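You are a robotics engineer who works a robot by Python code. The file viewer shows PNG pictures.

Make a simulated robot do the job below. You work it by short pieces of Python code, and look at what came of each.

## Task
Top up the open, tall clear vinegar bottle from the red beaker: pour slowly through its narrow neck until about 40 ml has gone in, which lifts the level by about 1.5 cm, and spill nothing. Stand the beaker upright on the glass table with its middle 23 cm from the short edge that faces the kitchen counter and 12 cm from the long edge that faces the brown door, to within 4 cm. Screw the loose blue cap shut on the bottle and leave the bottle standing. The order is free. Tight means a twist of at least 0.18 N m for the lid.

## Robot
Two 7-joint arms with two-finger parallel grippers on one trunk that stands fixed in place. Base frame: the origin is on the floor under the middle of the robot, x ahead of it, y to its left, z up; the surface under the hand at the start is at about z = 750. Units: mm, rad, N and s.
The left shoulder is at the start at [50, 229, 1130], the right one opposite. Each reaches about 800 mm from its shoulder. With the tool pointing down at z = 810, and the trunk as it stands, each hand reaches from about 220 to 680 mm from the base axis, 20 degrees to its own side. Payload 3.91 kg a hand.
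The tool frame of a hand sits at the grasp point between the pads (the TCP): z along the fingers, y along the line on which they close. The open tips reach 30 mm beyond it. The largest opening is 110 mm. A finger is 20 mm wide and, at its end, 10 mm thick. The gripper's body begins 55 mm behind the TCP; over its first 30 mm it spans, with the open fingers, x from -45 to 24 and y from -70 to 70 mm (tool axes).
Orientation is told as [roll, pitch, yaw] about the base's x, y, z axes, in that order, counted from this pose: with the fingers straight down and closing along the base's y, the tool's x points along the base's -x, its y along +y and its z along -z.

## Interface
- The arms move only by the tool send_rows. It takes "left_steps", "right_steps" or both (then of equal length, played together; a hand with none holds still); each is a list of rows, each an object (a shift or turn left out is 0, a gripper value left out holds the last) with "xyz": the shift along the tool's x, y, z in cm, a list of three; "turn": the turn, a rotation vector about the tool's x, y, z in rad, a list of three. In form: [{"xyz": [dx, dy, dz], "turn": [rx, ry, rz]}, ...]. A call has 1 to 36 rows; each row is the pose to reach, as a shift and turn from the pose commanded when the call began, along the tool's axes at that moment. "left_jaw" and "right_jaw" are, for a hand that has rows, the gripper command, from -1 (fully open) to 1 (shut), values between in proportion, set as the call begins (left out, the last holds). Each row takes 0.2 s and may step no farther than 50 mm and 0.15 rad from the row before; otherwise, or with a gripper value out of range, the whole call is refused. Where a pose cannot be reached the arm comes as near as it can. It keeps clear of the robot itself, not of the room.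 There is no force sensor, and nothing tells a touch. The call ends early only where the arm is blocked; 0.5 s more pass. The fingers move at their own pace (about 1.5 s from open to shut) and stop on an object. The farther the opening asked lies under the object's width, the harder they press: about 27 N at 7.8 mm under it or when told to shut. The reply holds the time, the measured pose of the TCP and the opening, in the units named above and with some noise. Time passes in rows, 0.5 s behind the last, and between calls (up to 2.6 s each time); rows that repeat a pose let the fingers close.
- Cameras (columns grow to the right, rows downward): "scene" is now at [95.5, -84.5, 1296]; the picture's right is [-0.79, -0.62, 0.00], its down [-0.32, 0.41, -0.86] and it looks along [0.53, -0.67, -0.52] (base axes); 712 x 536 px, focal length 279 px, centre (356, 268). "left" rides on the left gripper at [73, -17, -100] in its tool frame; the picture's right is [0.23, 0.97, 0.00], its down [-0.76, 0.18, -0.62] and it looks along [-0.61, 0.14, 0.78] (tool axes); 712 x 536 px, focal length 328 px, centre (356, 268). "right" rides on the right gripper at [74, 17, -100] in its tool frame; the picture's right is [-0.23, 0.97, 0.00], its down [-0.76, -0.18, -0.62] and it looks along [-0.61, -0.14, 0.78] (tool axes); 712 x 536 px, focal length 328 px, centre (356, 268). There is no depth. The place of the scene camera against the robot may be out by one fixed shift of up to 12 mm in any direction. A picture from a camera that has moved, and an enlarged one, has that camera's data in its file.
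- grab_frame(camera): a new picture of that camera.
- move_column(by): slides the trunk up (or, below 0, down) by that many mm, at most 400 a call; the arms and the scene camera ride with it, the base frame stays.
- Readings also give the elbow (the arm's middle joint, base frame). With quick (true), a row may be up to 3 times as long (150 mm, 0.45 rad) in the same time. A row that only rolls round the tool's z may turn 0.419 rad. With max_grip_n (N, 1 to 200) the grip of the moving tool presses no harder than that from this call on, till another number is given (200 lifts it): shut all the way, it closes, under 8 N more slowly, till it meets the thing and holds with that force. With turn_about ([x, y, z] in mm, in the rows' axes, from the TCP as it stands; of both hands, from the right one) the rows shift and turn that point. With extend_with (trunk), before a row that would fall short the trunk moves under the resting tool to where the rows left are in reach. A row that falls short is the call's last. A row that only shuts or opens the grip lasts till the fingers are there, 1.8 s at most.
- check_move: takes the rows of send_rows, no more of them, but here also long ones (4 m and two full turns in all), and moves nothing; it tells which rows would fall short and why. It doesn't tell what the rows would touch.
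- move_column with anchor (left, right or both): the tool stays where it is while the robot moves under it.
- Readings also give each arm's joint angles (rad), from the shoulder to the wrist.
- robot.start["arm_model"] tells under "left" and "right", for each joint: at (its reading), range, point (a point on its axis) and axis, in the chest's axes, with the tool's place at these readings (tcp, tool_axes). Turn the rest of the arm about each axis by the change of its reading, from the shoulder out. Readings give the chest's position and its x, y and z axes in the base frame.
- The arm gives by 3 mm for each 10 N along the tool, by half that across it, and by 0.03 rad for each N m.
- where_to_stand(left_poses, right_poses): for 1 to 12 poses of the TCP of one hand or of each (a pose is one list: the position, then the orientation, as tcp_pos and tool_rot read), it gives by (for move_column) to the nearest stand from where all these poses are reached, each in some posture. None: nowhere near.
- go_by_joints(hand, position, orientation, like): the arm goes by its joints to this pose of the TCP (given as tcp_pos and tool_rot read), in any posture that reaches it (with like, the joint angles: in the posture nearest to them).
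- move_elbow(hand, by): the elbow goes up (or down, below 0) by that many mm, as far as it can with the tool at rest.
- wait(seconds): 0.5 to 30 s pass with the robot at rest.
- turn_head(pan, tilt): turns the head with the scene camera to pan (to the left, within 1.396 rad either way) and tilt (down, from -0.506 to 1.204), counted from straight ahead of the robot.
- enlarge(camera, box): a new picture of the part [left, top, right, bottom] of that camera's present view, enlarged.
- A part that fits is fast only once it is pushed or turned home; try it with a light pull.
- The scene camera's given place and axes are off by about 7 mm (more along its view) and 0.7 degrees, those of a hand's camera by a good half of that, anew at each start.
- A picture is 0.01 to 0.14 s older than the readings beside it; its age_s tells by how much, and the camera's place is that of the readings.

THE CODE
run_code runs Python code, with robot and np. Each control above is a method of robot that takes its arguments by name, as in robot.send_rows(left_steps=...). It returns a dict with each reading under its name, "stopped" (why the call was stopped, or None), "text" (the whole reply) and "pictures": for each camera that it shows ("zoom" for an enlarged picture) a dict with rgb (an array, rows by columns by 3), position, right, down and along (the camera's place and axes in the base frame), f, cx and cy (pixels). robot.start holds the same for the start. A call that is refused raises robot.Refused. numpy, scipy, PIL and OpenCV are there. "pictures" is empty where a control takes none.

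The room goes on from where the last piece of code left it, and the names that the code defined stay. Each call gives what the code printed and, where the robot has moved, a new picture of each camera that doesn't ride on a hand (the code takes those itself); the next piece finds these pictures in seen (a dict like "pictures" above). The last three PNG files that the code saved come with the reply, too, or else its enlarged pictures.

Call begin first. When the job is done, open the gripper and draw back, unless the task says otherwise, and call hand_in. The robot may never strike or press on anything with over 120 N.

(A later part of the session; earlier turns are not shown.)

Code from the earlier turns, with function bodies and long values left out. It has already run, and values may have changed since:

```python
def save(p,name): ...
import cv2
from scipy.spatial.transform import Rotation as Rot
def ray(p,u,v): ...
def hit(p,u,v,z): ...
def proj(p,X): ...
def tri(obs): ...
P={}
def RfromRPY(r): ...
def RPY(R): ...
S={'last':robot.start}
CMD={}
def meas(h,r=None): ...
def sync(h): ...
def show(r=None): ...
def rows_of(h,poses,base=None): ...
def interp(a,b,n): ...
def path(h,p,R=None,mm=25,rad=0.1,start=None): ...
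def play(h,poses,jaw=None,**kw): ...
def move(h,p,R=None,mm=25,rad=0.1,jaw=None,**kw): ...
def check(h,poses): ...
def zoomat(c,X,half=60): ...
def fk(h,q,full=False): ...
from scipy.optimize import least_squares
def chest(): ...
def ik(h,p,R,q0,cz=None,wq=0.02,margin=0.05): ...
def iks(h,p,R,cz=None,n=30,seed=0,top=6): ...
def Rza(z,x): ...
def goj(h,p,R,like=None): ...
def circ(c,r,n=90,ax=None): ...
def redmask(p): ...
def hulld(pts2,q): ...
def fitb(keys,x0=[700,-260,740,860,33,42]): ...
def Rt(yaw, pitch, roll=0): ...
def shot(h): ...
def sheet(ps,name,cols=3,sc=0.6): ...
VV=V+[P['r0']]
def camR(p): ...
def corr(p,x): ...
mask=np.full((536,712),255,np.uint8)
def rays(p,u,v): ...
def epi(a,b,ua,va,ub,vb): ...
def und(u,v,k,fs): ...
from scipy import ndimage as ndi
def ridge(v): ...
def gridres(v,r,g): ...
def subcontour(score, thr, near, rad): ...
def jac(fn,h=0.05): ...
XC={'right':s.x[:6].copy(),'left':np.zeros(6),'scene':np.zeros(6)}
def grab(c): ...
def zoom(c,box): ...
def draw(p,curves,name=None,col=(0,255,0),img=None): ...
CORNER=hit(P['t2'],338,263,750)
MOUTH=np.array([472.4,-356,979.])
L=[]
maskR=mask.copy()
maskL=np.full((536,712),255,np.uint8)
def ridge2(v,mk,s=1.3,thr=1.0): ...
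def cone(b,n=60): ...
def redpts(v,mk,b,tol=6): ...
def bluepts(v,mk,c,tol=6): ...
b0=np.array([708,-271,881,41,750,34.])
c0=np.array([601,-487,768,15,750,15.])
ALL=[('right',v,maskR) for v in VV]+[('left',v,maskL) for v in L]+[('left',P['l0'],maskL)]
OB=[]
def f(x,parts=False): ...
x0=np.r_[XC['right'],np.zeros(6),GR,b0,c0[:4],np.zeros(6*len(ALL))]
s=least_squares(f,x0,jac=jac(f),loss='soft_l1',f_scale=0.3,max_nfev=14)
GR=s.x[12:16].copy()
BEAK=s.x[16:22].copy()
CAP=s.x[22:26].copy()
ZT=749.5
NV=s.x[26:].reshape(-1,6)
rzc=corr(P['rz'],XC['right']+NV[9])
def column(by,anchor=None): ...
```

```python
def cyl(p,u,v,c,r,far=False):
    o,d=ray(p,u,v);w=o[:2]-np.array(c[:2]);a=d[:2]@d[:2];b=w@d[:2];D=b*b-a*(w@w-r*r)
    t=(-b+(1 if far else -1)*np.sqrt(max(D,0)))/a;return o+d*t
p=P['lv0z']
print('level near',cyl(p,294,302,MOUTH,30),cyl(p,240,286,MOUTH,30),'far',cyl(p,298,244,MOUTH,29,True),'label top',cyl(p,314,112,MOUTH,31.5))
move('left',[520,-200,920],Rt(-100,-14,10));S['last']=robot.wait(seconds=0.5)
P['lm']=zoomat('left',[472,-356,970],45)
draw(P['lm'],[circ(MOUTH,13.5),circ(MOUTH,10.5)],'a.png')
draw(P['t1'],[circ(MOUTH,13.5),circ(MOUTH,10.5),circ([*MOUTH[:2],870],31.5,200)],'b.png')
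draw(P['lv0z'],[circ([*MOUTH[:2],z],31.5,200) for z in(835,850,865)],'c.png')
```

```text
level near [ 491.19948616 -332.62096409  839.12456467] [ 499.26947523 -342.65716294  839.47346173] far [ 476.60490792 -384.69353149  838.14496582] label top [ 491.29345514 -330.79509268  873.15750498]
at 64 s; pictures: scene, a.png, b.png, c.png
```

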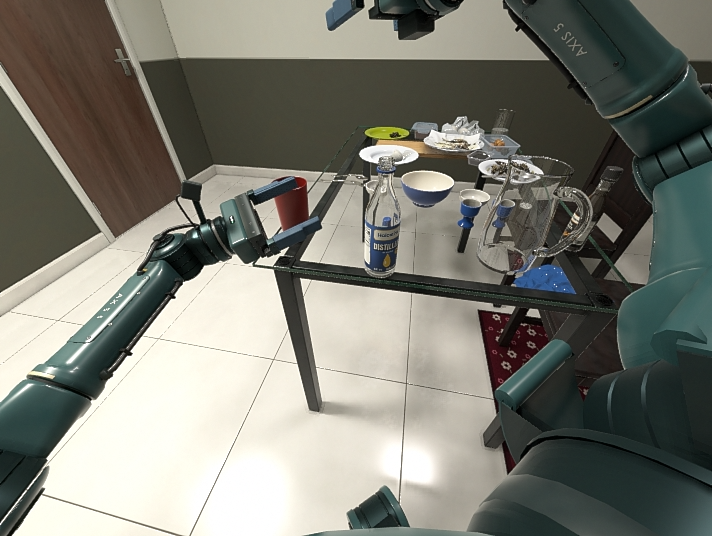

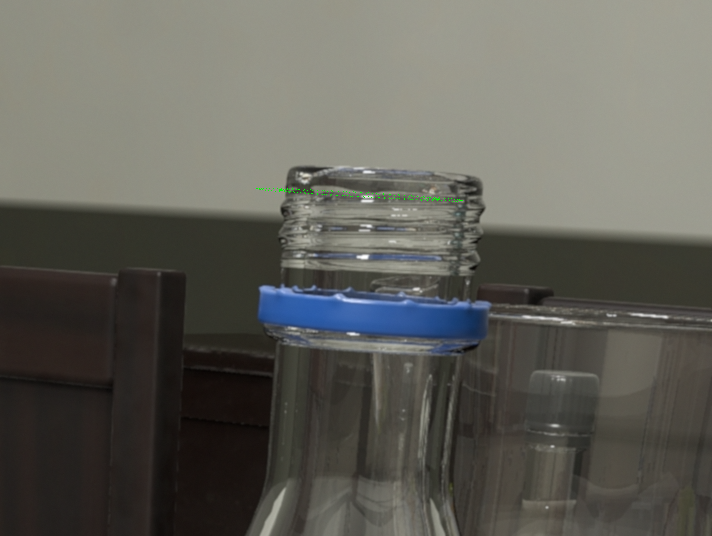

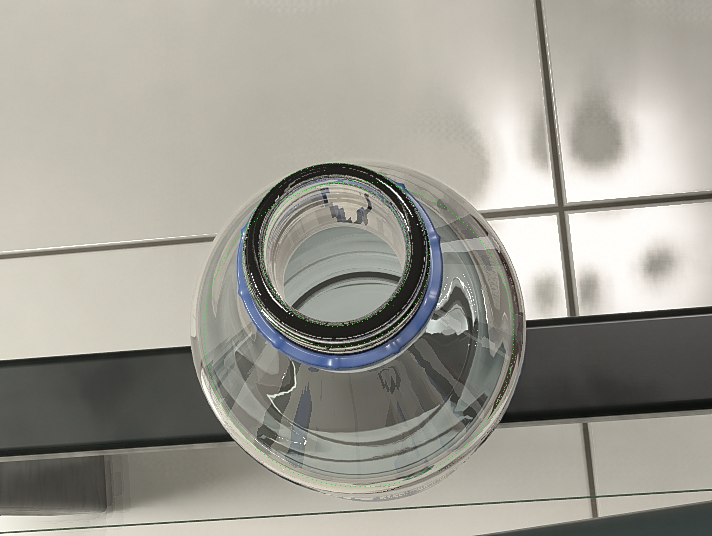

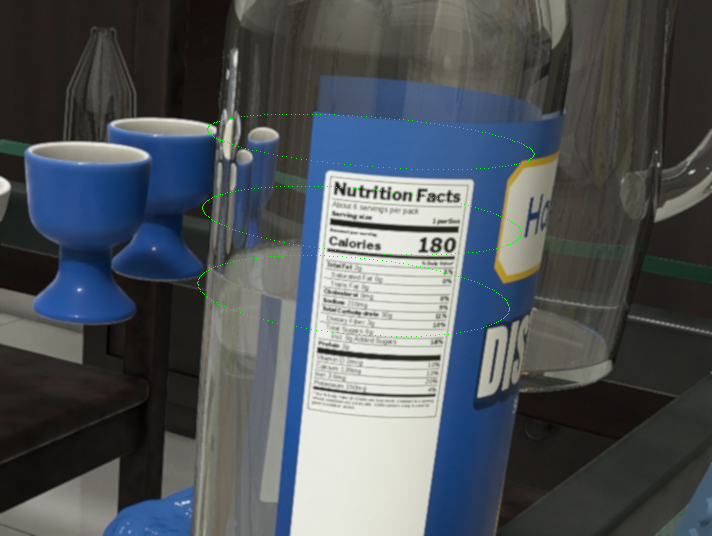

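```python
print(tri([(P['t1'],335.5,252),(P['lm'],385,176)]),tri([(P['t1'],335.5,252),(P['lm'],385,176),(rzc,348.5,227),(P['lb'],416,63)]))
def segd(a,b,c,d):
    # distance between segments (sampled)
    t=np.linspace(0,1,25)[:,None];A=a+(b-a)*t;u=d-c
    s=np.clip(((A-c)@u)/(u@u+1e-9),0,1)[:,None];return np.linalg.norm(A-(c+s*u),axis=1).min()
OBS={'bottle':[([471,-356,780],[471,-356,890],34),([471,-356,890],[471,-356,968],17)],'pitcher':[([338,-618,800],[338,-618,920],75)],'bowl':[([632,-655,770],[632,-655,771],85)]}
def clear(h,q,cz=None):
    c=chest().copy()
    if cz is not None:c[2]=cz
    p,R,pts,axs=fk(h,q,True);p=p+c;pts=pts+c
    el,wr=pts[3],pts[5]
    caps={'upper':(pts[1],el,65),'fore':(el,wr,48),'wrist':(wr-axs[5]*25,wr+axs[5]*25,48),'neck':(wr,p-R[:,2]*110,45),'body':(p+R@[-10,-45,-85],p+R@[-10,45,-85],45),'cam':(p+R@[74,0,-100],p+R@[74,0,-110],35)}
    out={}
    for n,obs in OBS.items():
        out[n]=min((round(segd(a,b,np.array(o[0],float),np.array(o[1],float))-r-o[2]),k) for k,(a,b,r) in caps.items() for o in obs)
    tb=[]
    for k,(a,b,r) in caps.items():
        A=a+(b-a)*np.linspace(0,1,20)[:,None]
        dx=np.maximum(0,-(A-CORNER)@np.array([.7071,-.7071,0]));dy=np.maximum(0,-(A-CORNER)@np.array([-.7071,-.7071,0]));dz=np.maximum(0,A[:,2]-ZT)
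        tb.append((round(np.sqrt(dx**2+dy**2+dz**2).min()-r),k))
    out['table']=min(tb)
    return out
import io,contextlib
def quiet(f,*a,**k):
    with contextlib.redirect_stdout(io.StringIO()): return f(*a,**k)
for name,pos,yaws in(('pick',[708.8,-271,825],(-45,-30)),('place',[723,-378,825],(-65,-55,-45))):
  for cz in(990,1060):
    for yaw in yaws:
      for pit in (15,25):
        o=quiet(iks,'right',pos,Rt(yaw,pit),cz=cz,n=16)
        if not o: print(name,cz,yaw,pit,'none');continue
        c=[(clear('right',q,cz)['bottle'][0],el.round().tolist()) for _,q,el,wr in o]
        print(name,cz,yaw,pit,'worst',min(c),'best',max(c))
```

```text
(array([ 470.81722448, -355.61151921,  981.5973293 ]), [1.5, 1.5]) (array([ 470.93684561, -355.29990239,  979.43689685]), [1.8, 2.5, 1.3, 3.0])
pick 990 -45 15 worst (45, [323.0, -298.0, 858.0]) best (106, [289.0, -170.0, 800.0])
pick 990 -45 25 worst (52, [322.0, -279.0, 848.0]) best (106, [298.0, -145.0, 823.0])
pick 990 -30 15 worst (29, [295.0, -332.0, 829.0]) best (88, [266.0, -130.0, 790.0])
pick 990 -30 25 worst (45, [340.0, -310.0, 1068.0]) best (89, [281.0, -134.0, 805.0])
pick 1060 -45 15 worst (52, [321.0, -288.0, 918.0]) best (106, [284.0, -197.0, 858.0])
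pick 1060 -45 25 worst (57, [315.0, -276.0, 903.0]) best (106, [288.0, -141.0, 880.0])
pick 1060 -30 15 worst (28, [294.0, -336.0, 900.0]) best (88, [254.0, -131.0, 848.0])
pick 1060 -30 25 worst (23, [336.0, -346.0, 1026.0]) best (90, [267.0, -133.0, 859.0])
place 990 -65 15 worst (37, [350.0, -253.0, 911.0]) best (79, [355.0, -186.0, 949.0])
place 990 -65 25 worst (34, [352.0, -255.0, 918.0]) best (79, [355.0, -185.0, 952.0])
place 990 -55 15 worst (1, [329.0, -311.0, 879.0]) best (86, [347.0, -140.0, 972.0])
place 990 -55 25 worst (-3, [333.0, -308.0, 887.0]) best (84, [352.0, -157.0, 1005.0])
place 990 -45 15 worst (-18, [308.0, -342.0, 857.0]) best (64, [347.0, -137.0, 1006.0])
place 990 -45 25 worst (-11, [312.0, -316.0, 847.0]) best (69, [347.0, -141.0, 1017.0])
place 1060 -65 15 none
place 1060 -65 25 none
place 1060 -55 15 worst (15, [334.0, -292.0, 949.0]) best (78, [346.0, -166.0, 986.0])
place 1060 -55 25 worst (15, [344.0, -304.0, 992.0]) best (81, [353.0, -174.0, 1020.0])
place 1060 -45 15 worst (-14, [323.0, -344.0, 964.0]) best (66, [342.0, -140.0, 998.0])
place 1060 -45 25 worst (-12, [334.0, -346.0, 1009.0]) best (68, [349.0, -150.0, 1030.0])
at 64 s; pictures: none, as the robot has not moved
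```

```python
MOUTH=np.array([471.3,-355.6,981.])
def q(h): return np.array(S['last'][h+'_joint angles'])
ok=move('left',[480,-60,930],Rt(-85,0,0)) and move('left',[430,180,950],Rt(-45,10,0))
Rg=Rt(-45,15);G=np.array([708.8,-271,825])-3*np.array([.7071,-.7071,0])
pre=G-Rg[:,2]*110
pa=path('right',[pre[0],pre[1],1100],Rg,mm=1000,rad=3);pb=path('right',pre,Rg,mm=1000,rad=3,start=pa[-1]);pc=path('right',G,Rg,mm=1000,start=pb[-1])
r=check('right',pa+pb+pc)
if ok and 'every row' in r['text']:
    move('right',[pre[0],pre[1],1100],Rg);print(clear('right',q('right')))
    move('right',[pre[0],pre[1],980],Rg);print(clear('right',q('right')))
show()
```

```text
every row is in reach
{'bottle': (122, 'upper'), 'pitcher': (223, 'upper'), 'bowl': (421, 'upper'), 'table': (299, 'upper')}
{'bottle': (112, 'upper'), 'pitcher': (218, 'upper'), 'bowl': (413, 'upper'), 'table': (203, 'body')}
t 71.7 stopped None chest [-0.0, -0.2, 984.6]
  left [430.0, 179.8, 950.9] [-0.018, 1.395, 2.339] open 109.9 q [2.517, 1.412, -2.571, 2.391, 0.367, -0.127, -1.878] elb [100.2, 532.1, 1024.2]
  right [631.1, -193.7, 979.2] [-0.003, 1.311, 2.356] open 110.0 q [1.967, 0.302, -2.007, 1.456, -2.407, 1.721, 1.869] elb [331.8, -306.8, 1096.3]
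at 72 s; pictures: scene
```

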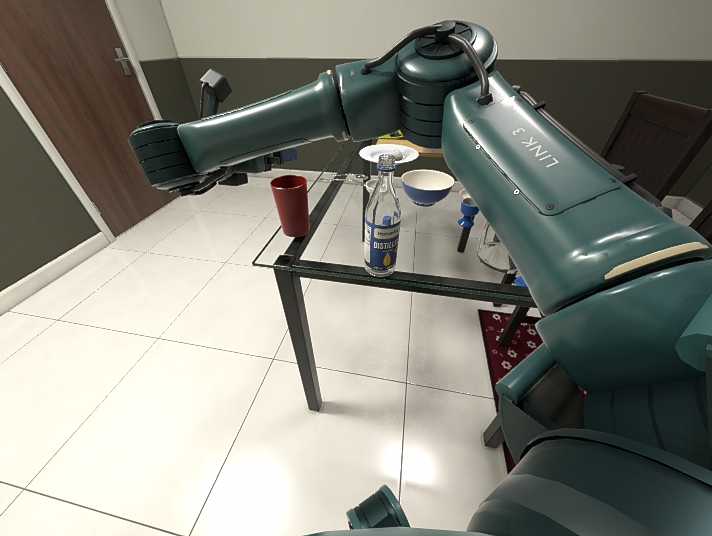

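```python
move('right',[pre[0],pre[1],910],Rg);print(clear('right',q('right')))
move('right',pre,Rg,mm=15);print(clear('right',q('right')))
S['last']=robot.wait(seconds=0.5);show()
v=grab('right');P['g0']=v
draw(v,[cone(BEAK,120)],'a.png')
pts=redpts(v,maskR,BEAK,10)
def f(x): return hulld(proj(v,cone(BEAK+np.r_[x[0],x[1],x[2],0,0,0])),pts)
s=least_squares(f,np.zeros(3),jac=jac(f),loss='soft_l1');print(s.x,np.median(np.abs(s.fun)),len(pts))
```

```text
{'bottle': (83, 'upper'), 'pitcher': (205, 'upper'), 'bowl': (389, 'body'), 'table': (134, 'body')}
{'bottle': (68, 'upper'), 'pitcher': (205, 'upper'), 'bowl': (378, 'body'), 'table': (83, 'body')}
t 74.4 stopped None chest [-0.8, 0.9, 982.6]
  left [430.1, 179.6, 950.9] [-0.02, 1.396, 2.339] open 109.9 q [2.531, 1.41, -2.58, 2.391, 0.38, -0.127, -1.885] elb [96.1, 533.5, 1024.6]
  right [631.7, -193.0, 853.1] [-0.006, 1.309, 2.354] open 110.0 q [1.756, 0.257, -2.112, 1.428, -2.515, 1.689, 2.079] elb [351.4, -291.9, 1028.0]
[-1.27609255  1.03205244  0.74943548] 0.436238593372108 293
at 74 s; pictures: scene, a.png
```

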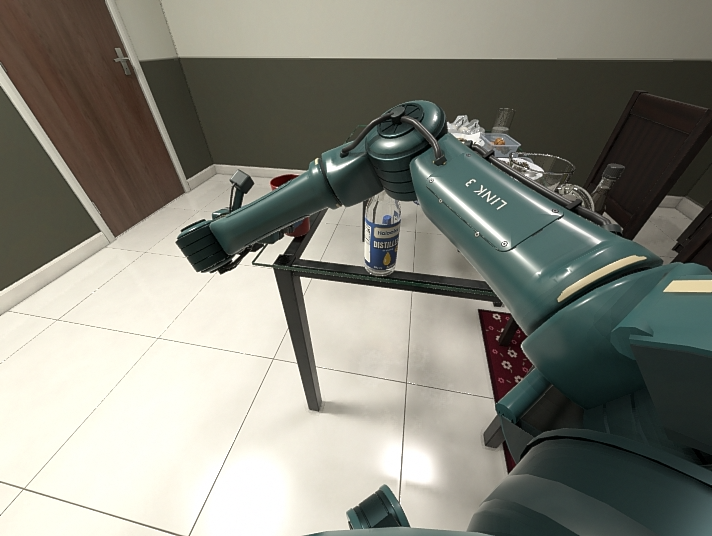

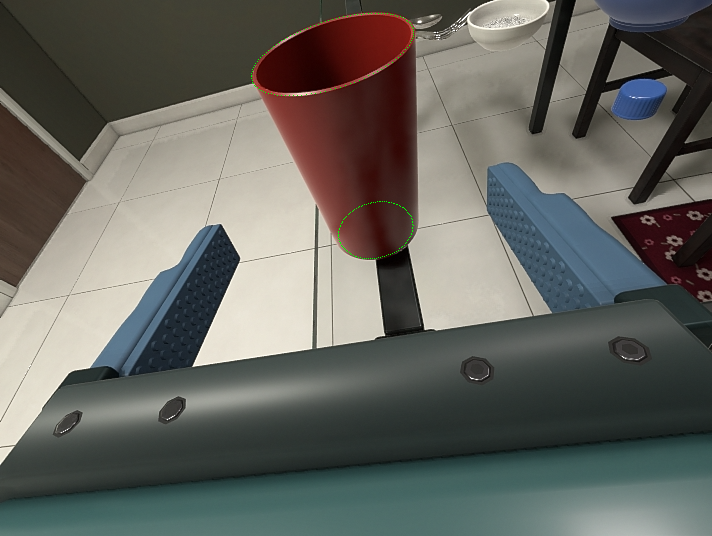

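```python
G=np.array([708.2,-270.5,825])-3*np.array([.7071,-.7071,0])
move('right',G-Rg[:,2]*50,Rg,mm=12);print(clear('right',q('right')))
ok=move('right',G,Rg,mm=8);print(clear('right',q('right')))
S['last']=robot.wait(seconds=0.5)
v=grab('right');P['g1']=v;draw(v,[cone(BEAK,120)],'a.png')
def hold(h,n=1,jaw=None,**kw): return play(h,[CMD[h]]*n,jaw,**kw)
if ok:
    hold('right',2,jaw=1-2*84/110)
    hold('right',6,jaw=1,max_grip_n=22)
show()
v=grab('right');P['g2']=v;draw(v,[cone(BEAK,120)],'b.png')
```

```text
{'bottle': (59, 'upper'), 'pitcher': (192, 'upper'), 'bowl': (329, 'body'), 'table': (55, 'body')}
{'bottle': (52, 'fore'), 'pitcher': (188, 'upper'), 'bowl': (291, 'body'), 'table': (42, 'body')}
t 82.6 stopped None chest [-0.8, 0.9, 982.6]
  left [430.1, 179.7, 951.0] [-0.02, 1.396, 2.339] open 109.9 q [2.531, 1.41, -2.58, 2.391, 0.38, -0.127, -1.887] elb [96.1, 533.5, 1024.6]
  right [704.8, -267.7, 824.6] [-0.005, 1.31, 2.356] open 0.1 q [1.649, 0.283, -2.147, 1.08, -2.587, 1.375, 1.981] elb [354.8, -301.1, 994.6]
at 83 s; pictures: scene, a.png, b.png
```

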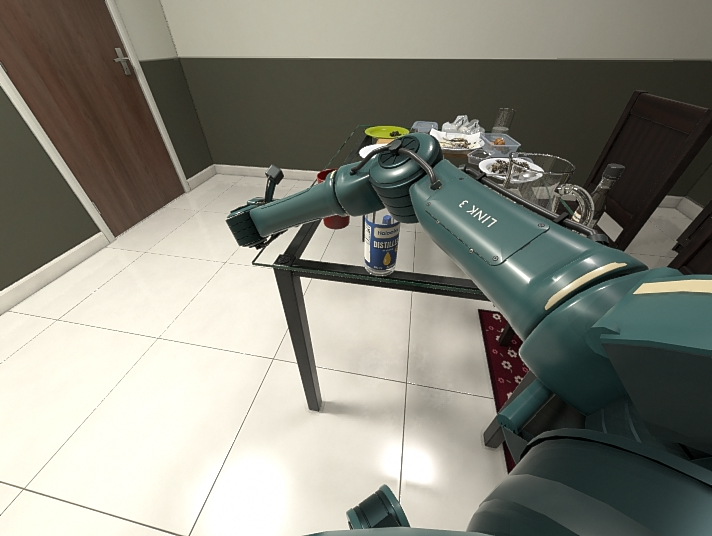

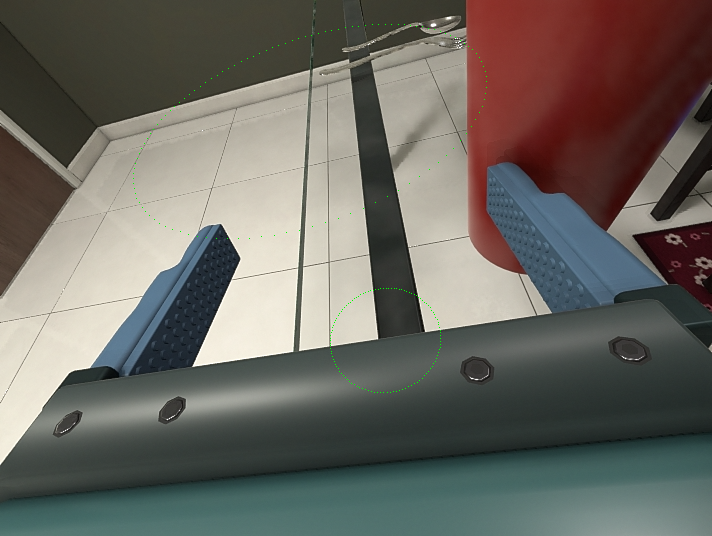

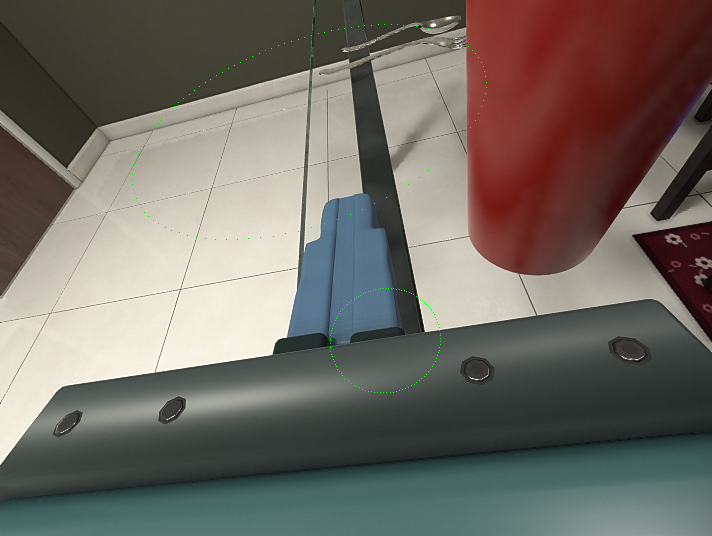

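```python
v=P['g2']
im=v['rgb'].astype(float)
print(hit(v,530,272,ZT),hit(v,470,240,ZT),hit(v,595,252,ZT))
bb=BEAK.copy();bb[:2]=[700,-365]
for tol in(60,25,8):
    im=v['rgb'].astype(float);sc=im[...,0]-im[...,1]
    pts=subcontour(sc,25,np.array([560,150]),250);pts=pts[(pts[:,1]<280)&(pts[:,0]>450)&~((pts[:,0]>630)&(pts[:,1]>200))&(pts[:,1]>5)]
    pts=pts[np.abs(hulld(proj(v,cone(bb)),pts))<tol]
    def f(x): return hulld(proj(v,cone(bb+np.r_[x[0],x[1],0,0,0,0])),pts)
    s=least_squares(f,np.zeros(2),jac=jac(f),loss='soft_l1');bb[:2]+=s.x;print(bb[:2],np.median(np.abs(s.fun)),len(pts))
draw(v,[cone(bb,200)],'a.png')
w=grab('left');save(w,'b.png')
save(zoomat('scene',[700,-330,800],60),'c.png')
print(S['last']['text'])
```

```text
[ 666.34078664 -348.68092611  749.5       ] [ 704.92824626 -352.20050244  749.5       ] [ 644.99769713 -378.35950753  749.5       ]
[ 678.59908975 -369.15347848] 2.042835195802125 402
[ 679.34506924 -370.42173396] 2.521343272125113 512
[ 679.32081992 -370.38283791] 2.473291849761066 508
time: 82.6
left_tcp_pos: [430.1, 179.7, 951.0]
left_tool_rot: [-0.02, 1.396, 2.339]
left_opening: 109.9
left_joint angles: [2.531, 1.41, -2.58, 2.391, 0.38, -0.127, -1.887]
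left_elbow: [96.1, 533.5, 1024.6]
right_tcp_pos: [704.8, -267.7, 824.6]
right_tool_rot: [-0.005, 1.31, 2.356]
right_opening: 0.1
right_joint angles: [1.649, 0.283, -2.147, 1.08, -2.587, 1.375, 1.981]
right_elbow: [354.8, -301.1, 994.6]
right joints allow a turn about the tool's z of: [1.047, -5.061]
trunk travel left (down, up): [-204.0, 299.0]
chest position: [-0.8, 0.9, 982.6]
chest axes: [[1.0, 0.0, 0.0], [0.0, 1.0, 0.0], [0.0, 0.0, 1.0]]
head pan, tilt: [-0.602, 0.7]
at 83 s; pictures: a.png, b.png, c.png
```

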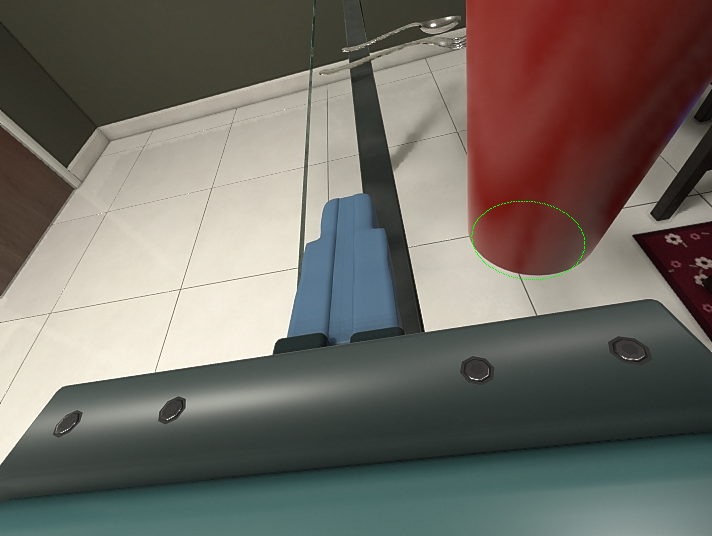

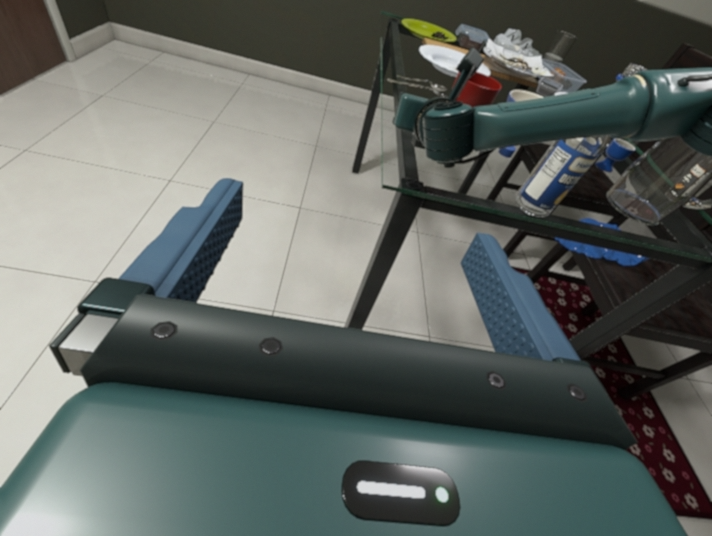

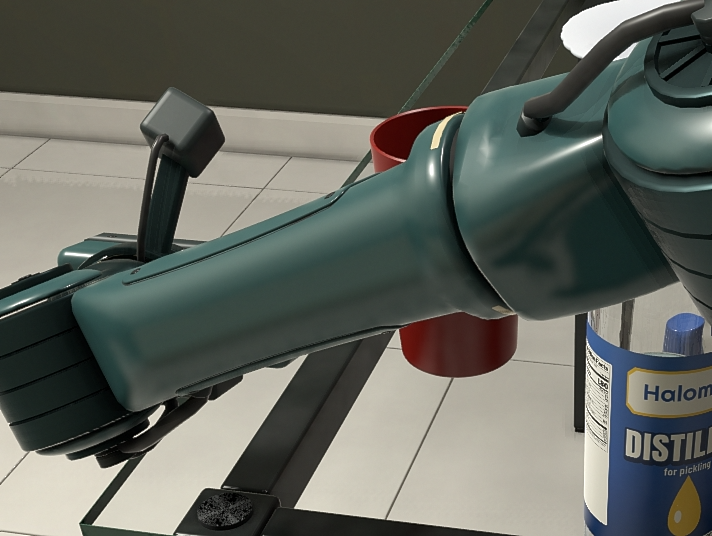

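```python
move('right',G-Rg[:,2]*70,Rg,mm=15)
hold('right',1,jaw=-1)
move('right',[640,-215,1000],Rg,mm=25);print(clear('right',q('right')))
move('right',[650,-300,1090],Rt(-35,40),mm=25);print(clear('right',q('right')))
S['last']=robot.wait(seconds=0.5);show()
v=grab('right');P['g3']=v;draw(v,[cone(bb,120),circ([471.3,-355.6,981],13),circ(CAP[:3],14.5)],'a.png')
P['g3z']=zoomat('right',[680,-360,820],70);save(P['g3z'],'b.png')
```

```text
{'bottle': (119, 'fore'), 'pitcher': (212, 'upper'), 'bowl': (403, 'body'), 'table': (218, 'body')}
{'bottle': (140, 'body'), 'pitcher': (186, 'upper'), 'bowl': (387, 'body'), 'table': (309, 'upper')}
t 89.5 stopped None chest [-0.0, -0.4, 984.1]
  left [430.1, 179.6, 950.9] [-0.02, 1.395, 2.339] open 109.9 q [2.505, 1.414, -2.56, 2.391, 0.372, -0.129, -1.885] elb [98.1, 530.3, 1023.5]
  right [649.2, -298.7, 1090.2] [-0.001, 0.874, 2.528] open 110.0 q [2.133, 0.538, -1.791, 1.169, -1.972, 1.496, 1.166] elb [288.7, -374.8, 1127.9]
at 90 s; pictures: scene, a.png, b.png
```

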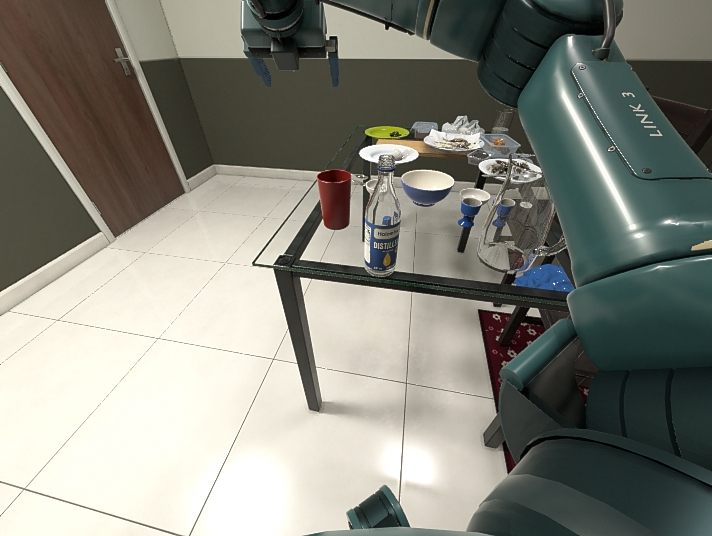

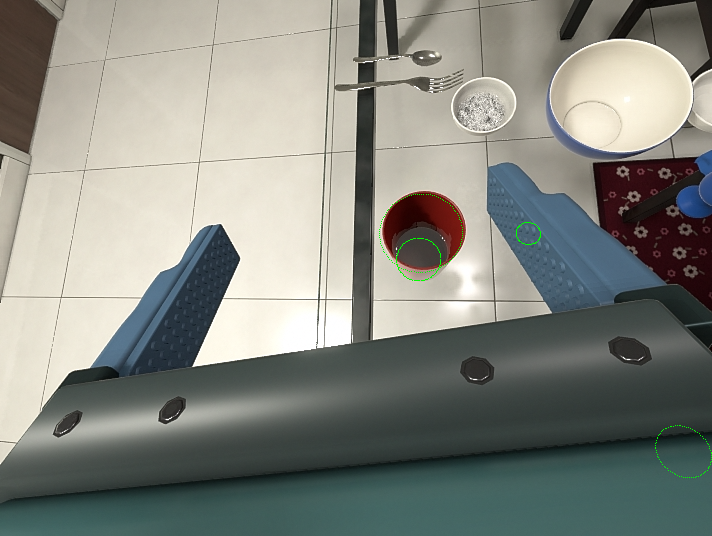

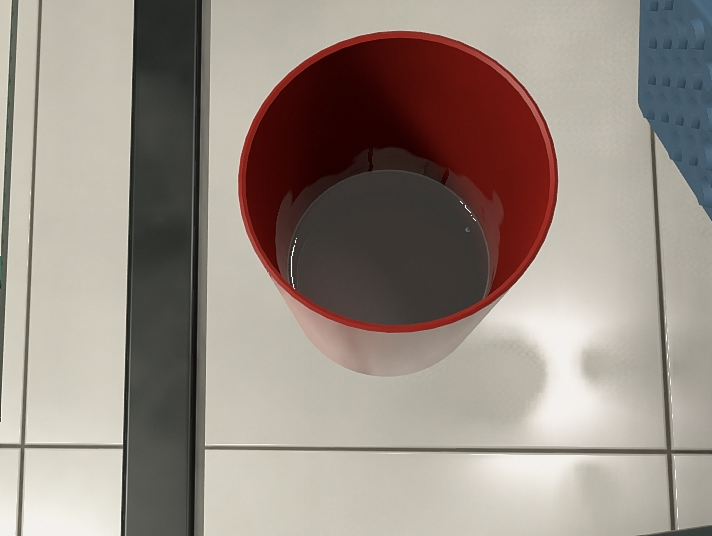

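```python
def fitrim(v,b,tol=(25,6)):
    b=b.copy()
    for t in tol:
        im=v['rgb'].astype(float);top=proj(v,circ(b[:3],b[3]));full=proj(v,cone(b))
        pts=subcontour(im[...,1],95,top.mean(0),400);ii=pts.astype(int);red=ndi.maximum_filter(im[...,0]-im[...,1],5)
        pts=pts[(np.abs(hulld(top,pts))<t)&(np.abs(hulld(full,pts)-hulld(top,pts))<0.3)&(red[ii[:,1],ii[:,0]]>30)]
        def f(x): return hulld(proj(v,circ(b[:3]+[x[0],x[1],0],b[3]+x[2],120)),pts)
        s=least_squares(f,np.zeros(3),jac=jac(f),loss='soft_l1');b[:2]+=s.x[:2];b[3]+=s.x[2]
    return b,np.median(np.abs(s.fun)),len(pts)
B2,e,n=fitrim(P['g3z'],bb);print(B2,e,n)
v=P['g3z'];pts=np.array([[288,258],[390,170],[320,194],[462,197],[490,262],[300,218]],float)
def f(x): return hulld(proj(v,circ([B2[0],B2[1],x[0]],x[1],180)),pts)
s=least_squares(f,[790,33.],jac=jac(f));print('liquid',s.x,s.fun.round(1))
for cz in(984,):
    for yaw in (-75,-70,-65,-60):
      for back in (110,0):
        Rx=Rt(yaw,15)
        o=quiet(iks,'right',np.array([B2[0],B2[1],825])-Rx[:,2]*(back+3),Rx,cz=cz,n=20)
        if not o: print(cz,yaw,'none');continue
        c=[(clear('right',qq,cz)['bottle'],el.round().tolist(),round(abs(qq[5]),2)) for _,qq,el,wr in o]
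        print(cz,yaw,back,'worst',min(c),'best',max(c))
```

```text
[ 679.22540822 -374.32970578  879.98914973   40.83291525  749.42299704   30.16093643] 0.2563999061341261 1072
liquid [781.8483857   33.50682755] [-0.8 -1.3  0.2  1.3  0.4  0.1]
984 -75 110 worst ((70, 'upper'), [345.0, -244.0, 887.0], np.float64(1.91)) best ((116, 'body'), [326.0, -192.0, 846.0], np.float64(1.74))
984 -75 0 worst ((27, 'fore'), [353.0, -285.0, 946.0], np.float64(1.62)) best ((73, 'body'), [349.0, -145.0, 966.0], np.float64(1.02))
984 -70 110 worst ((77, 'upper'), [328.0, -254.0, 847.0], np.float64(1.87)) best ((100, 'body'), [315.0, -219.0, 823.0], np.float64(1.75))
984 -70 0 worst ((8, 'fore'), [344.0, -315.0, 930.0], np.float64(1.64)) best ((65, 'body'), [347.0, -138.0, 995.0], np.float64(0.89))
984 -65 110 worst ((84, 'body'), [276.0, -129.0, 796.0], np.float64(1.35)) best ((84, 'body'), [305.0, -244.0, 807.0], np.float64(1.75))
984 -65 0 worst ((-3, 'fore'), [334.0, -337.0, 917.0], np.float64(1.62)) best ((58, 'body'), [344.0, -136.0, 1016.0], np.float64(0.79))
984 -60 110 worst ((67, 'body'), [259.0, -126.0, 779.0], np.float64(1.26)) best ((67, 'body'), [302.0, -290.0, 812.0], np.float64(1.8))
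984 -60 0 worst ((-8, 'fore'), [319.0, -351.0, 887.0], np.float64(1.58)) best ((51, 'body'), [300.0, -136.0, 825.0], np.float64(0.88))
at 90 s; pictures: none, as the robot has not moved
```

```python
BEAK[5]=31.0;BEAK[3]=40.8
B2=BEAK.copy();B2[:2]=[679.2,-374.3]
def locate(v,b,mk=None):
    b=b.copy();mk=maskR if mk is None else mk
    for tol in(20,6,3):
        pts=redpts2(v,mk,b,tol)
        if len(pts)<20:return b,99,0
        def f(x): return hulld(proj(v,cone(b+np.r_[x[0],x[1],0,0,0,0],120)),pts)
        s=least_squares(f,np.zeros(2),jac=jac(f),loss='soft_l1');b[:2]+=s.x
    return b,round(np.median(np.abs(s.fun)),2),len(pts)
def redpts2(v,mk,b,tol=6):
    im=v['rgb'].astype(float);sc=im[...,0]-im[...,1]
    mx=ndi.maximum_filter(sc,7);mn=ndi.minimum_filter(sc,7)
    full=proj(v,cone(b,120));pts=subcontour(sc-(mx+mn)/2+1e-3,0,np.array([356,268]),600);ii=pts.astype(int)
    ok=(mx[ii[:,1],ii[:,0]]>35)&(mn[ii[:,1],ii[:,0]]<12)&(mk[ii[:,1],ii[:,0]]>0);pts=pts[ok]
    return pts[np.abs(hulld(full,pts))<tol][::2]
Rg=Rt(-75,15);hd=np.array([np.cos(np.radians(-75)),np.sin(np.radians(-75)),0])
G=np.array([B2[0],B2[1],825])-3*hd;pre=G-Rg[:,2]*90
pa=path('right',[pre[0],pre[1],1000],Rg,mm=1000,rad=3);pb=path('right',pre,Rg,mm=1000,rad=3,start=pa[-1]);pc=path('right',G,Rg,mm=1000,start=pb[-1])
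r=check('right',pa+pb+pc)
if 'every row' in r['text']:
    move('right',[pre[0],pre[1],1000],Rg);print(clear('right',q('right')))
    move('right',[pre[0],pre[1],920],Rg);print(clear('right',q('right')))
    v=grab('right');print(locate(v,B2));draw(v,[cone(B2,120)],'a.png')
show()
```

```text
every row is in reach
{'bottle': (105, 'upper'), 'pitcher': (248, 'upper'), 'bowl': (371, 'body'), 'table': (215, 'body')}
{'bottle': (79, 'upper'), 'pitcher': (233, 'upper'), 'bowl': (338, 'body'), 'table': (136, 'body')}
(array([ 680.28776147, -373.2468503 ,  879.98914973,   40.8       ,  749.42299704,   31.        ]), np.float64(0.5), 256)
t 92.9 stopped None chest [-0.0, -0.4, 984.1]
  left [430.1, 179.6, 950.9] [-0.02, 1.395, 2.339] open 109.9 q [2.506, 1.414, -2.56, 2.391, 0.374, -0.129, -1.887] elb [98.1, 530.3, 1023.5]
  right [654.9, -287.8, 918.7] [0.007, 1.31, 1.843] open 110.0 q [1.754, 0.162, -2.089, 0.873, -2.334, 1.824, 1.899] elb [354.9, -261.0, 1029.4]
at 93 s; pictures: scene, a.png
```

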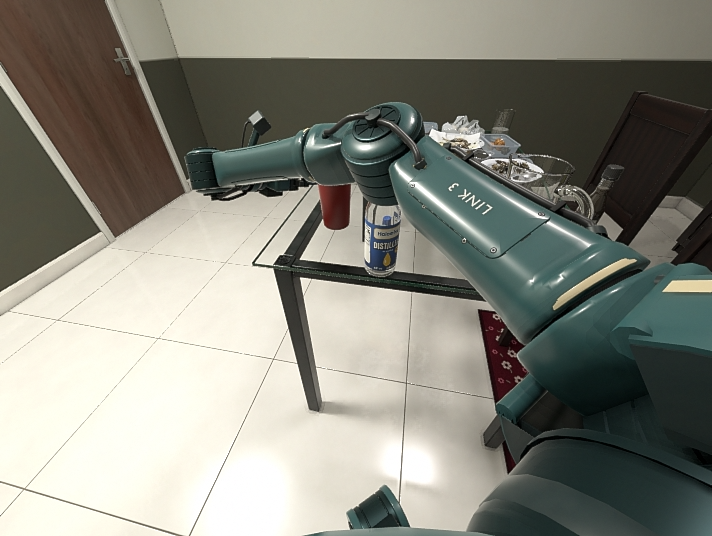

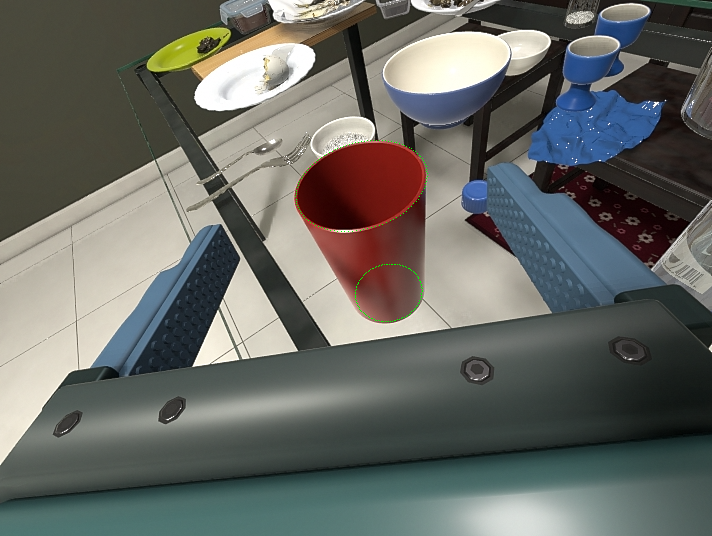

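```python
B2[:2]=[679.8,-373.6];G=np.array([B2[0],B2[1],825])-3*hd
good=True
for back in(90,70,50,25,0):
    ok=move('right',G-Rg[:,2]*back,Rg,mm=12 if back==90 else 7)
    v=grab('right');b,e,n=locate(v,B2);c=clear('right',q('right'))
    print(back,ok,(b[:2]-B2[:2]).round(1),e,n,c['bottle'],c['table'])
    if not ok or n<30 or np.linalg.norm(b[:2]-B2[:2])>5 or c['bottle'][0]<25: good=False;break
draw(v,[cone(B2,120)],'a.png');show()
```

```text
90 True [ 1.3 -1.2] 1.14 330 (72, 'upper') (64, 'body')
70 True [ 1.1 -1.8] 1.23 360 (66, 'upper') (60, 'body')
50 True [ 0.6 -0.9] 1.6 403 (62, 'fore') (54, 'body')
25 True [ 2.  -2.3] 1.39 331 (49, 'fore') (49, 'body')
0 True [-0.1  0.6] 0.76 437 (36, 'fore') (42, 'body')
t 98.7 stopped None chest [-0.0, -0.4, 984.1]
  left [430.1, 179.6, 951.0] [-0.02, 1.395, 2.339] open 109.9 q [2.506, 1.414, -2.56, 2.391, 0.374, -0.129, -1.887] elb [99.9, 532.9, 1022.4]
  right [679.0, -368.8, 824.8] [0.005, 1.309, 1.843] open 110.0 q [1.548, 0.206, -2.138, 0.637, -2.402, 1.564, 1.927] elb [356.9, -276.4, 967.7]
at 99 s; pictures: scene, a.png
```

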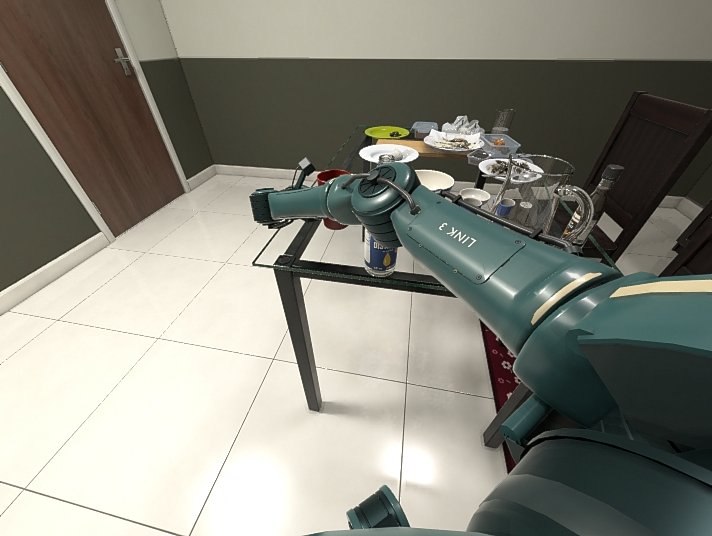

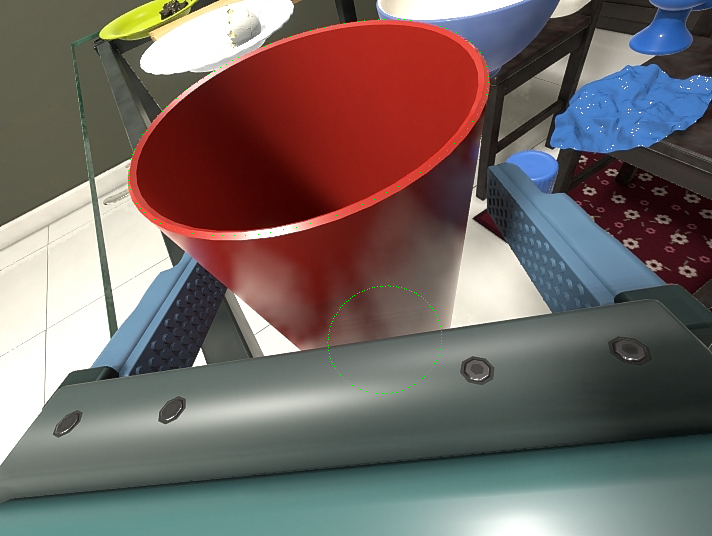

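```python
hold('right',2,jaw=1-2*86/110)
print(S['last']['right_opening'])
hold('right',5,jaw=1,max_grip_n=25)
show()
v=grab('right');P['g4']=v;print(locate(v,B2));draw(v,[cone(B2,200)],'a.png')
```

```text
86.0
t 101.4 stopped None chest [-0.0, -0.4, 984.1]
  left [430.1, 179.6, 950.9] [-0.02, 1.395, 2.339] open 109.9 q [2.505, 1.414, -2.56, 2.391, 0.372, -0.129, -1.885] elb [99.5, 534.6, 1021.2]
  right [679.5, -369.5, 824.0] [0.002, 1.311, 1.832] open 76.0 q [1.543, 0.195, -2.136, 0.614, -2.4, 1.562, 1.92] elb [355.5, -276.7, 965.2]
(array([ 683.02505955, -375.24359229,  879.98914973,   40.8       ,  749.42299704,   31.        ]), np.float64(1.09), 239)
at 101 s; pictures: scene, a.png
```

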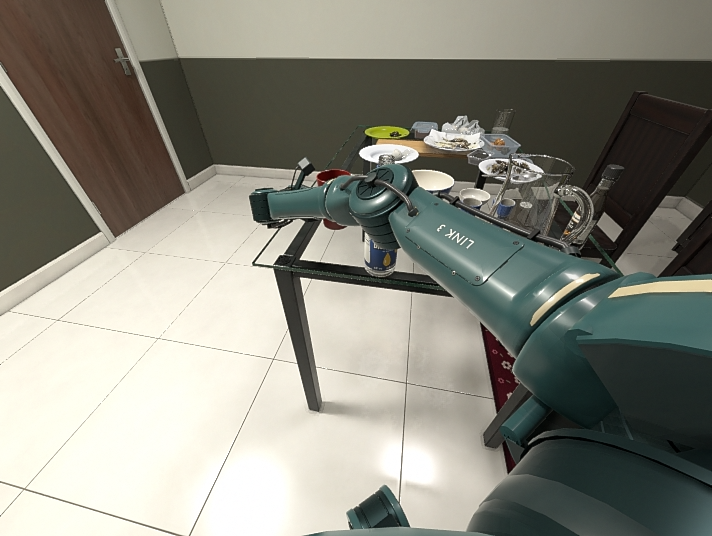

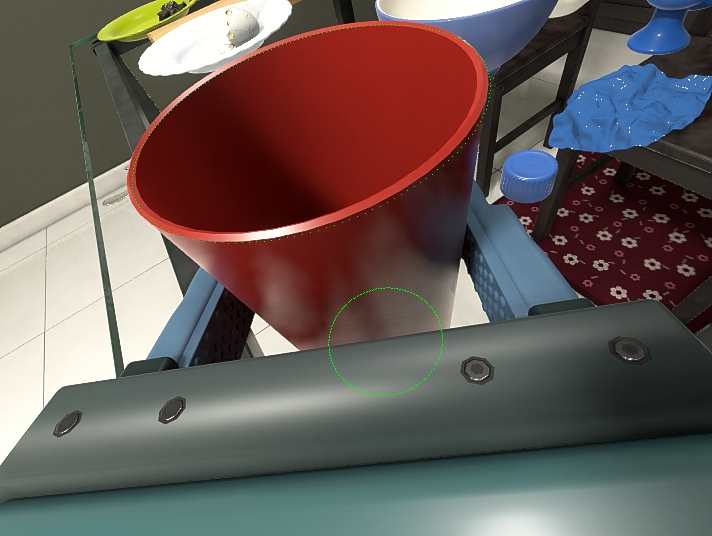

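```python
GRASP=meas('right')
move('right',G+[0,0,20],Rg,mm=5)
v1=grab('right');print(S['last']['right_opening'],clear('right',q('right')))
move('right',G+[0,0,160],Rg,mm=15);print(clear('right',q('right')))
move('right',G+[-10,10,280],Rg,mm=20);print(clear('right',q('right')))
v2=grab('right');show()
sheet([P['g4'],v2],'a.png',2,1.0)
```

```text
76.0 {'bottle': (41, 'fore'), 'pitcher': (204, 'upper'), 'bowl': (235, 'body'), 'table': (62, 'body')}
{'bottle': (67, 'fore'), 'pitcher': (217, 'upper'), 'bowl': (292, 'body'), 'table': (204, 'body')}
{'bottle': (132, 'upper'), 'pitcher': (258, 'upper'), 'bowl': (374, 'body'), 'table': (310, 'upper')}
t 106.8 stopped None chest [0.0, -0.3, 989.8]
  left [431.0, 179.1, 950.9] [-0.018, 1.397, 2.339] open 109.9 q [2.454, 1.422, -2.522, 2.391, 0.34, -0.131, -1.871] elb [97.1, 532.8, 1020.0]
  right [668.9, -360.0, 1103.6] [0.004, 1.311, 1.834] open 76.0 q [1.99, 0.173, -2.077, 0.579, -2.314, 1.677, 1.468] elb [336.6, -266.6, 1106.1]
at 107 s; pictures: scene, a.png
```

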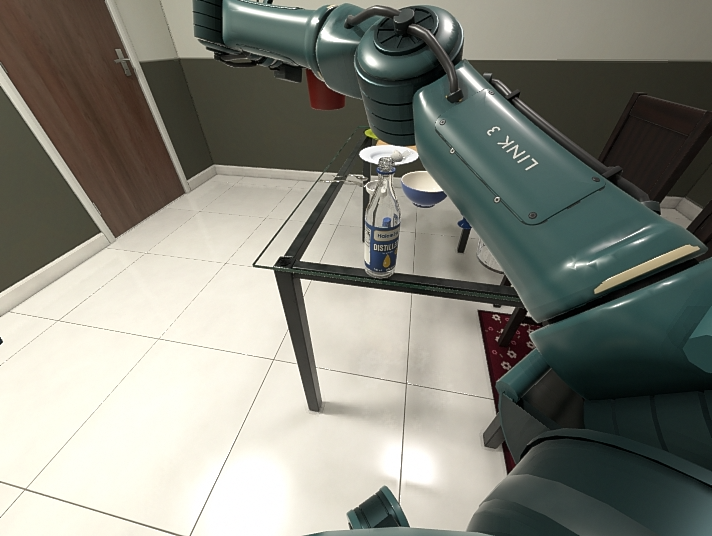

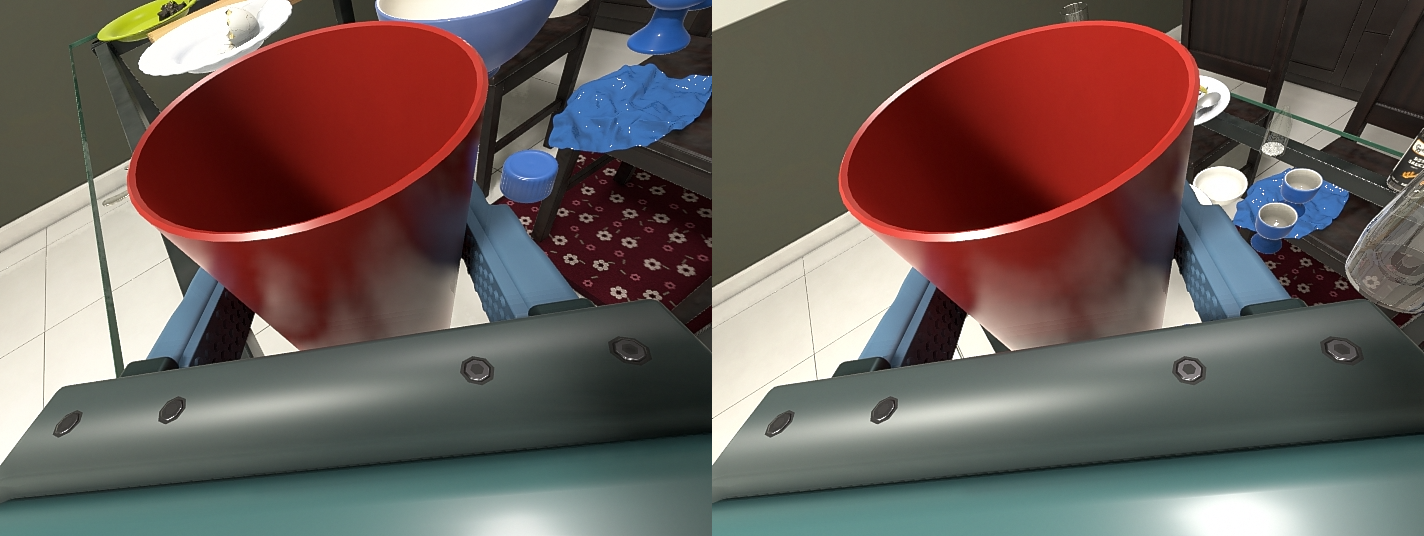

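```python
Cb=GRASP[1].T@(np.array([680.3,-374.0,880])-GRASP[0]);ab=GRASP[1].T@np.array([0,0,1.]);print(Cb,ab)
def vol(th,head=0,rt=38.6,rb=32.0,H=127):
    z=(np.arange(400)+.5)*H/400;r=rb+(rt-rb)*z/H;t=np.radians(th)
    # liquid where x*sin - z*cos >= rt*sin - H*cos - head
    x0=(rt*np.sin(t)+(z-H)*np.cos(t)-head)/np.sin(t);u=np.clip(x0/r,-1,1)
    return (r*r*(np.arccos(u)-u*np.sqrt(1-u*u))).sum()*H/400/1000
print([(t,round(vol(t)),round(vol(t,2))) for t in range(60,82,2)])
def Rx(deg): return Rot.from_rotvec([np.radians(deg),0,0]).as_matrix()
Rup=Rt(0,15)
pa=path('right',[500,-470,1110],Rup,mm=1000,rad=3);pb=path('right',[470,-470,1050],Rx(-50)@Rup,mm=1000,rad=3,start=pa[-1]);pc=path('right',[470,-425,1012],Rx(-82)@Rup,mm=1000,rad=3,start=pb[-1])
r=check('right',pa+pb+pc)
```

```text
[55.29060651  0.40920017 -9.98355583] [ 0.96644232  0.00051377 -0.25688321]
[(60, 224, 239), (62, 203, 220), (64, 182, 199), (66, 161, 177), (68, 140, 156), (70, 120, 135), (72, 100, 115), (74, 82, 96), (76, 64, 77), (78, 48, 60), (80, 33, 45)]
every row is in reach
at 107 s; pictures: scene
```

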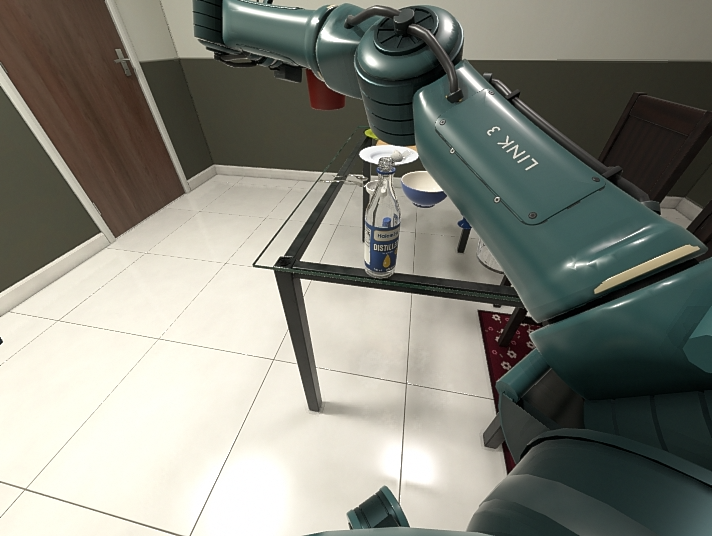

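```python
a=CMD['right'];b=(np.array([500,-470,1110.]),Rup)
def ease(a,b,n):
    rv=Rot.from_matrix(a[1].T@b[1]).as_rotvec();u=np.arange(1,n+1)/n;u=u-np.sin(2*np.pi*u)/(2*np.pi)*0.8
    return [(a[0]+(b[0]-a[0])*s, a[1]@Rot.from_rotvec(rv*s).as_matrix()) for s in u]
print(play('right',ease(a,b,24)));print(clear('right',q('right')))
Rl=Rt(-100,-16,10)
pa=path('left',[480,-60,930],Rt(-85,0,0),mm=1000,rad=3);pb=path('left',[540,-190,875],Rl,mm=1000,rad=3,start=pa[-1])
r=check('left',pa+pb)
if 'every row' in r['text']:
    move('left',[480,-60,930],Rt(-85,0,0));move('left',[540,-190,875],Rl)
S['last']=robot.wait(seconds=0.5);show()
save(grab('left'),'a.png');save(grab('right'),'b.png')
```

```text
True
{'bottle': (116, 'body'), 'pitcher': (120, 'body'), 'bowl': (306, 'body'), 'table': (216, 'upper')}
every row is in reach
t 116.8 stopped None chest [-0.1, -0.3, 989.4]
  left [539.5, -190.3, 875.4] [-2.605, 1.242, -1.188] open 109.9 q [1.18, -0.15, -1.285, 0.557, -0.101, 1.134, -2.058] elb [333.0, 166.7, 875.6]
  right [499.6, -469.9, 1109.9] [-0.001, 1.308, 3.139] open 76.0 q [2.513, 1.559, -1.948, 1.859, -1.831, 0.867, 0.398] elb [64.8, -539.8, 1001.6]
at 117 s; pictures: scene, a.png, b.png
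```

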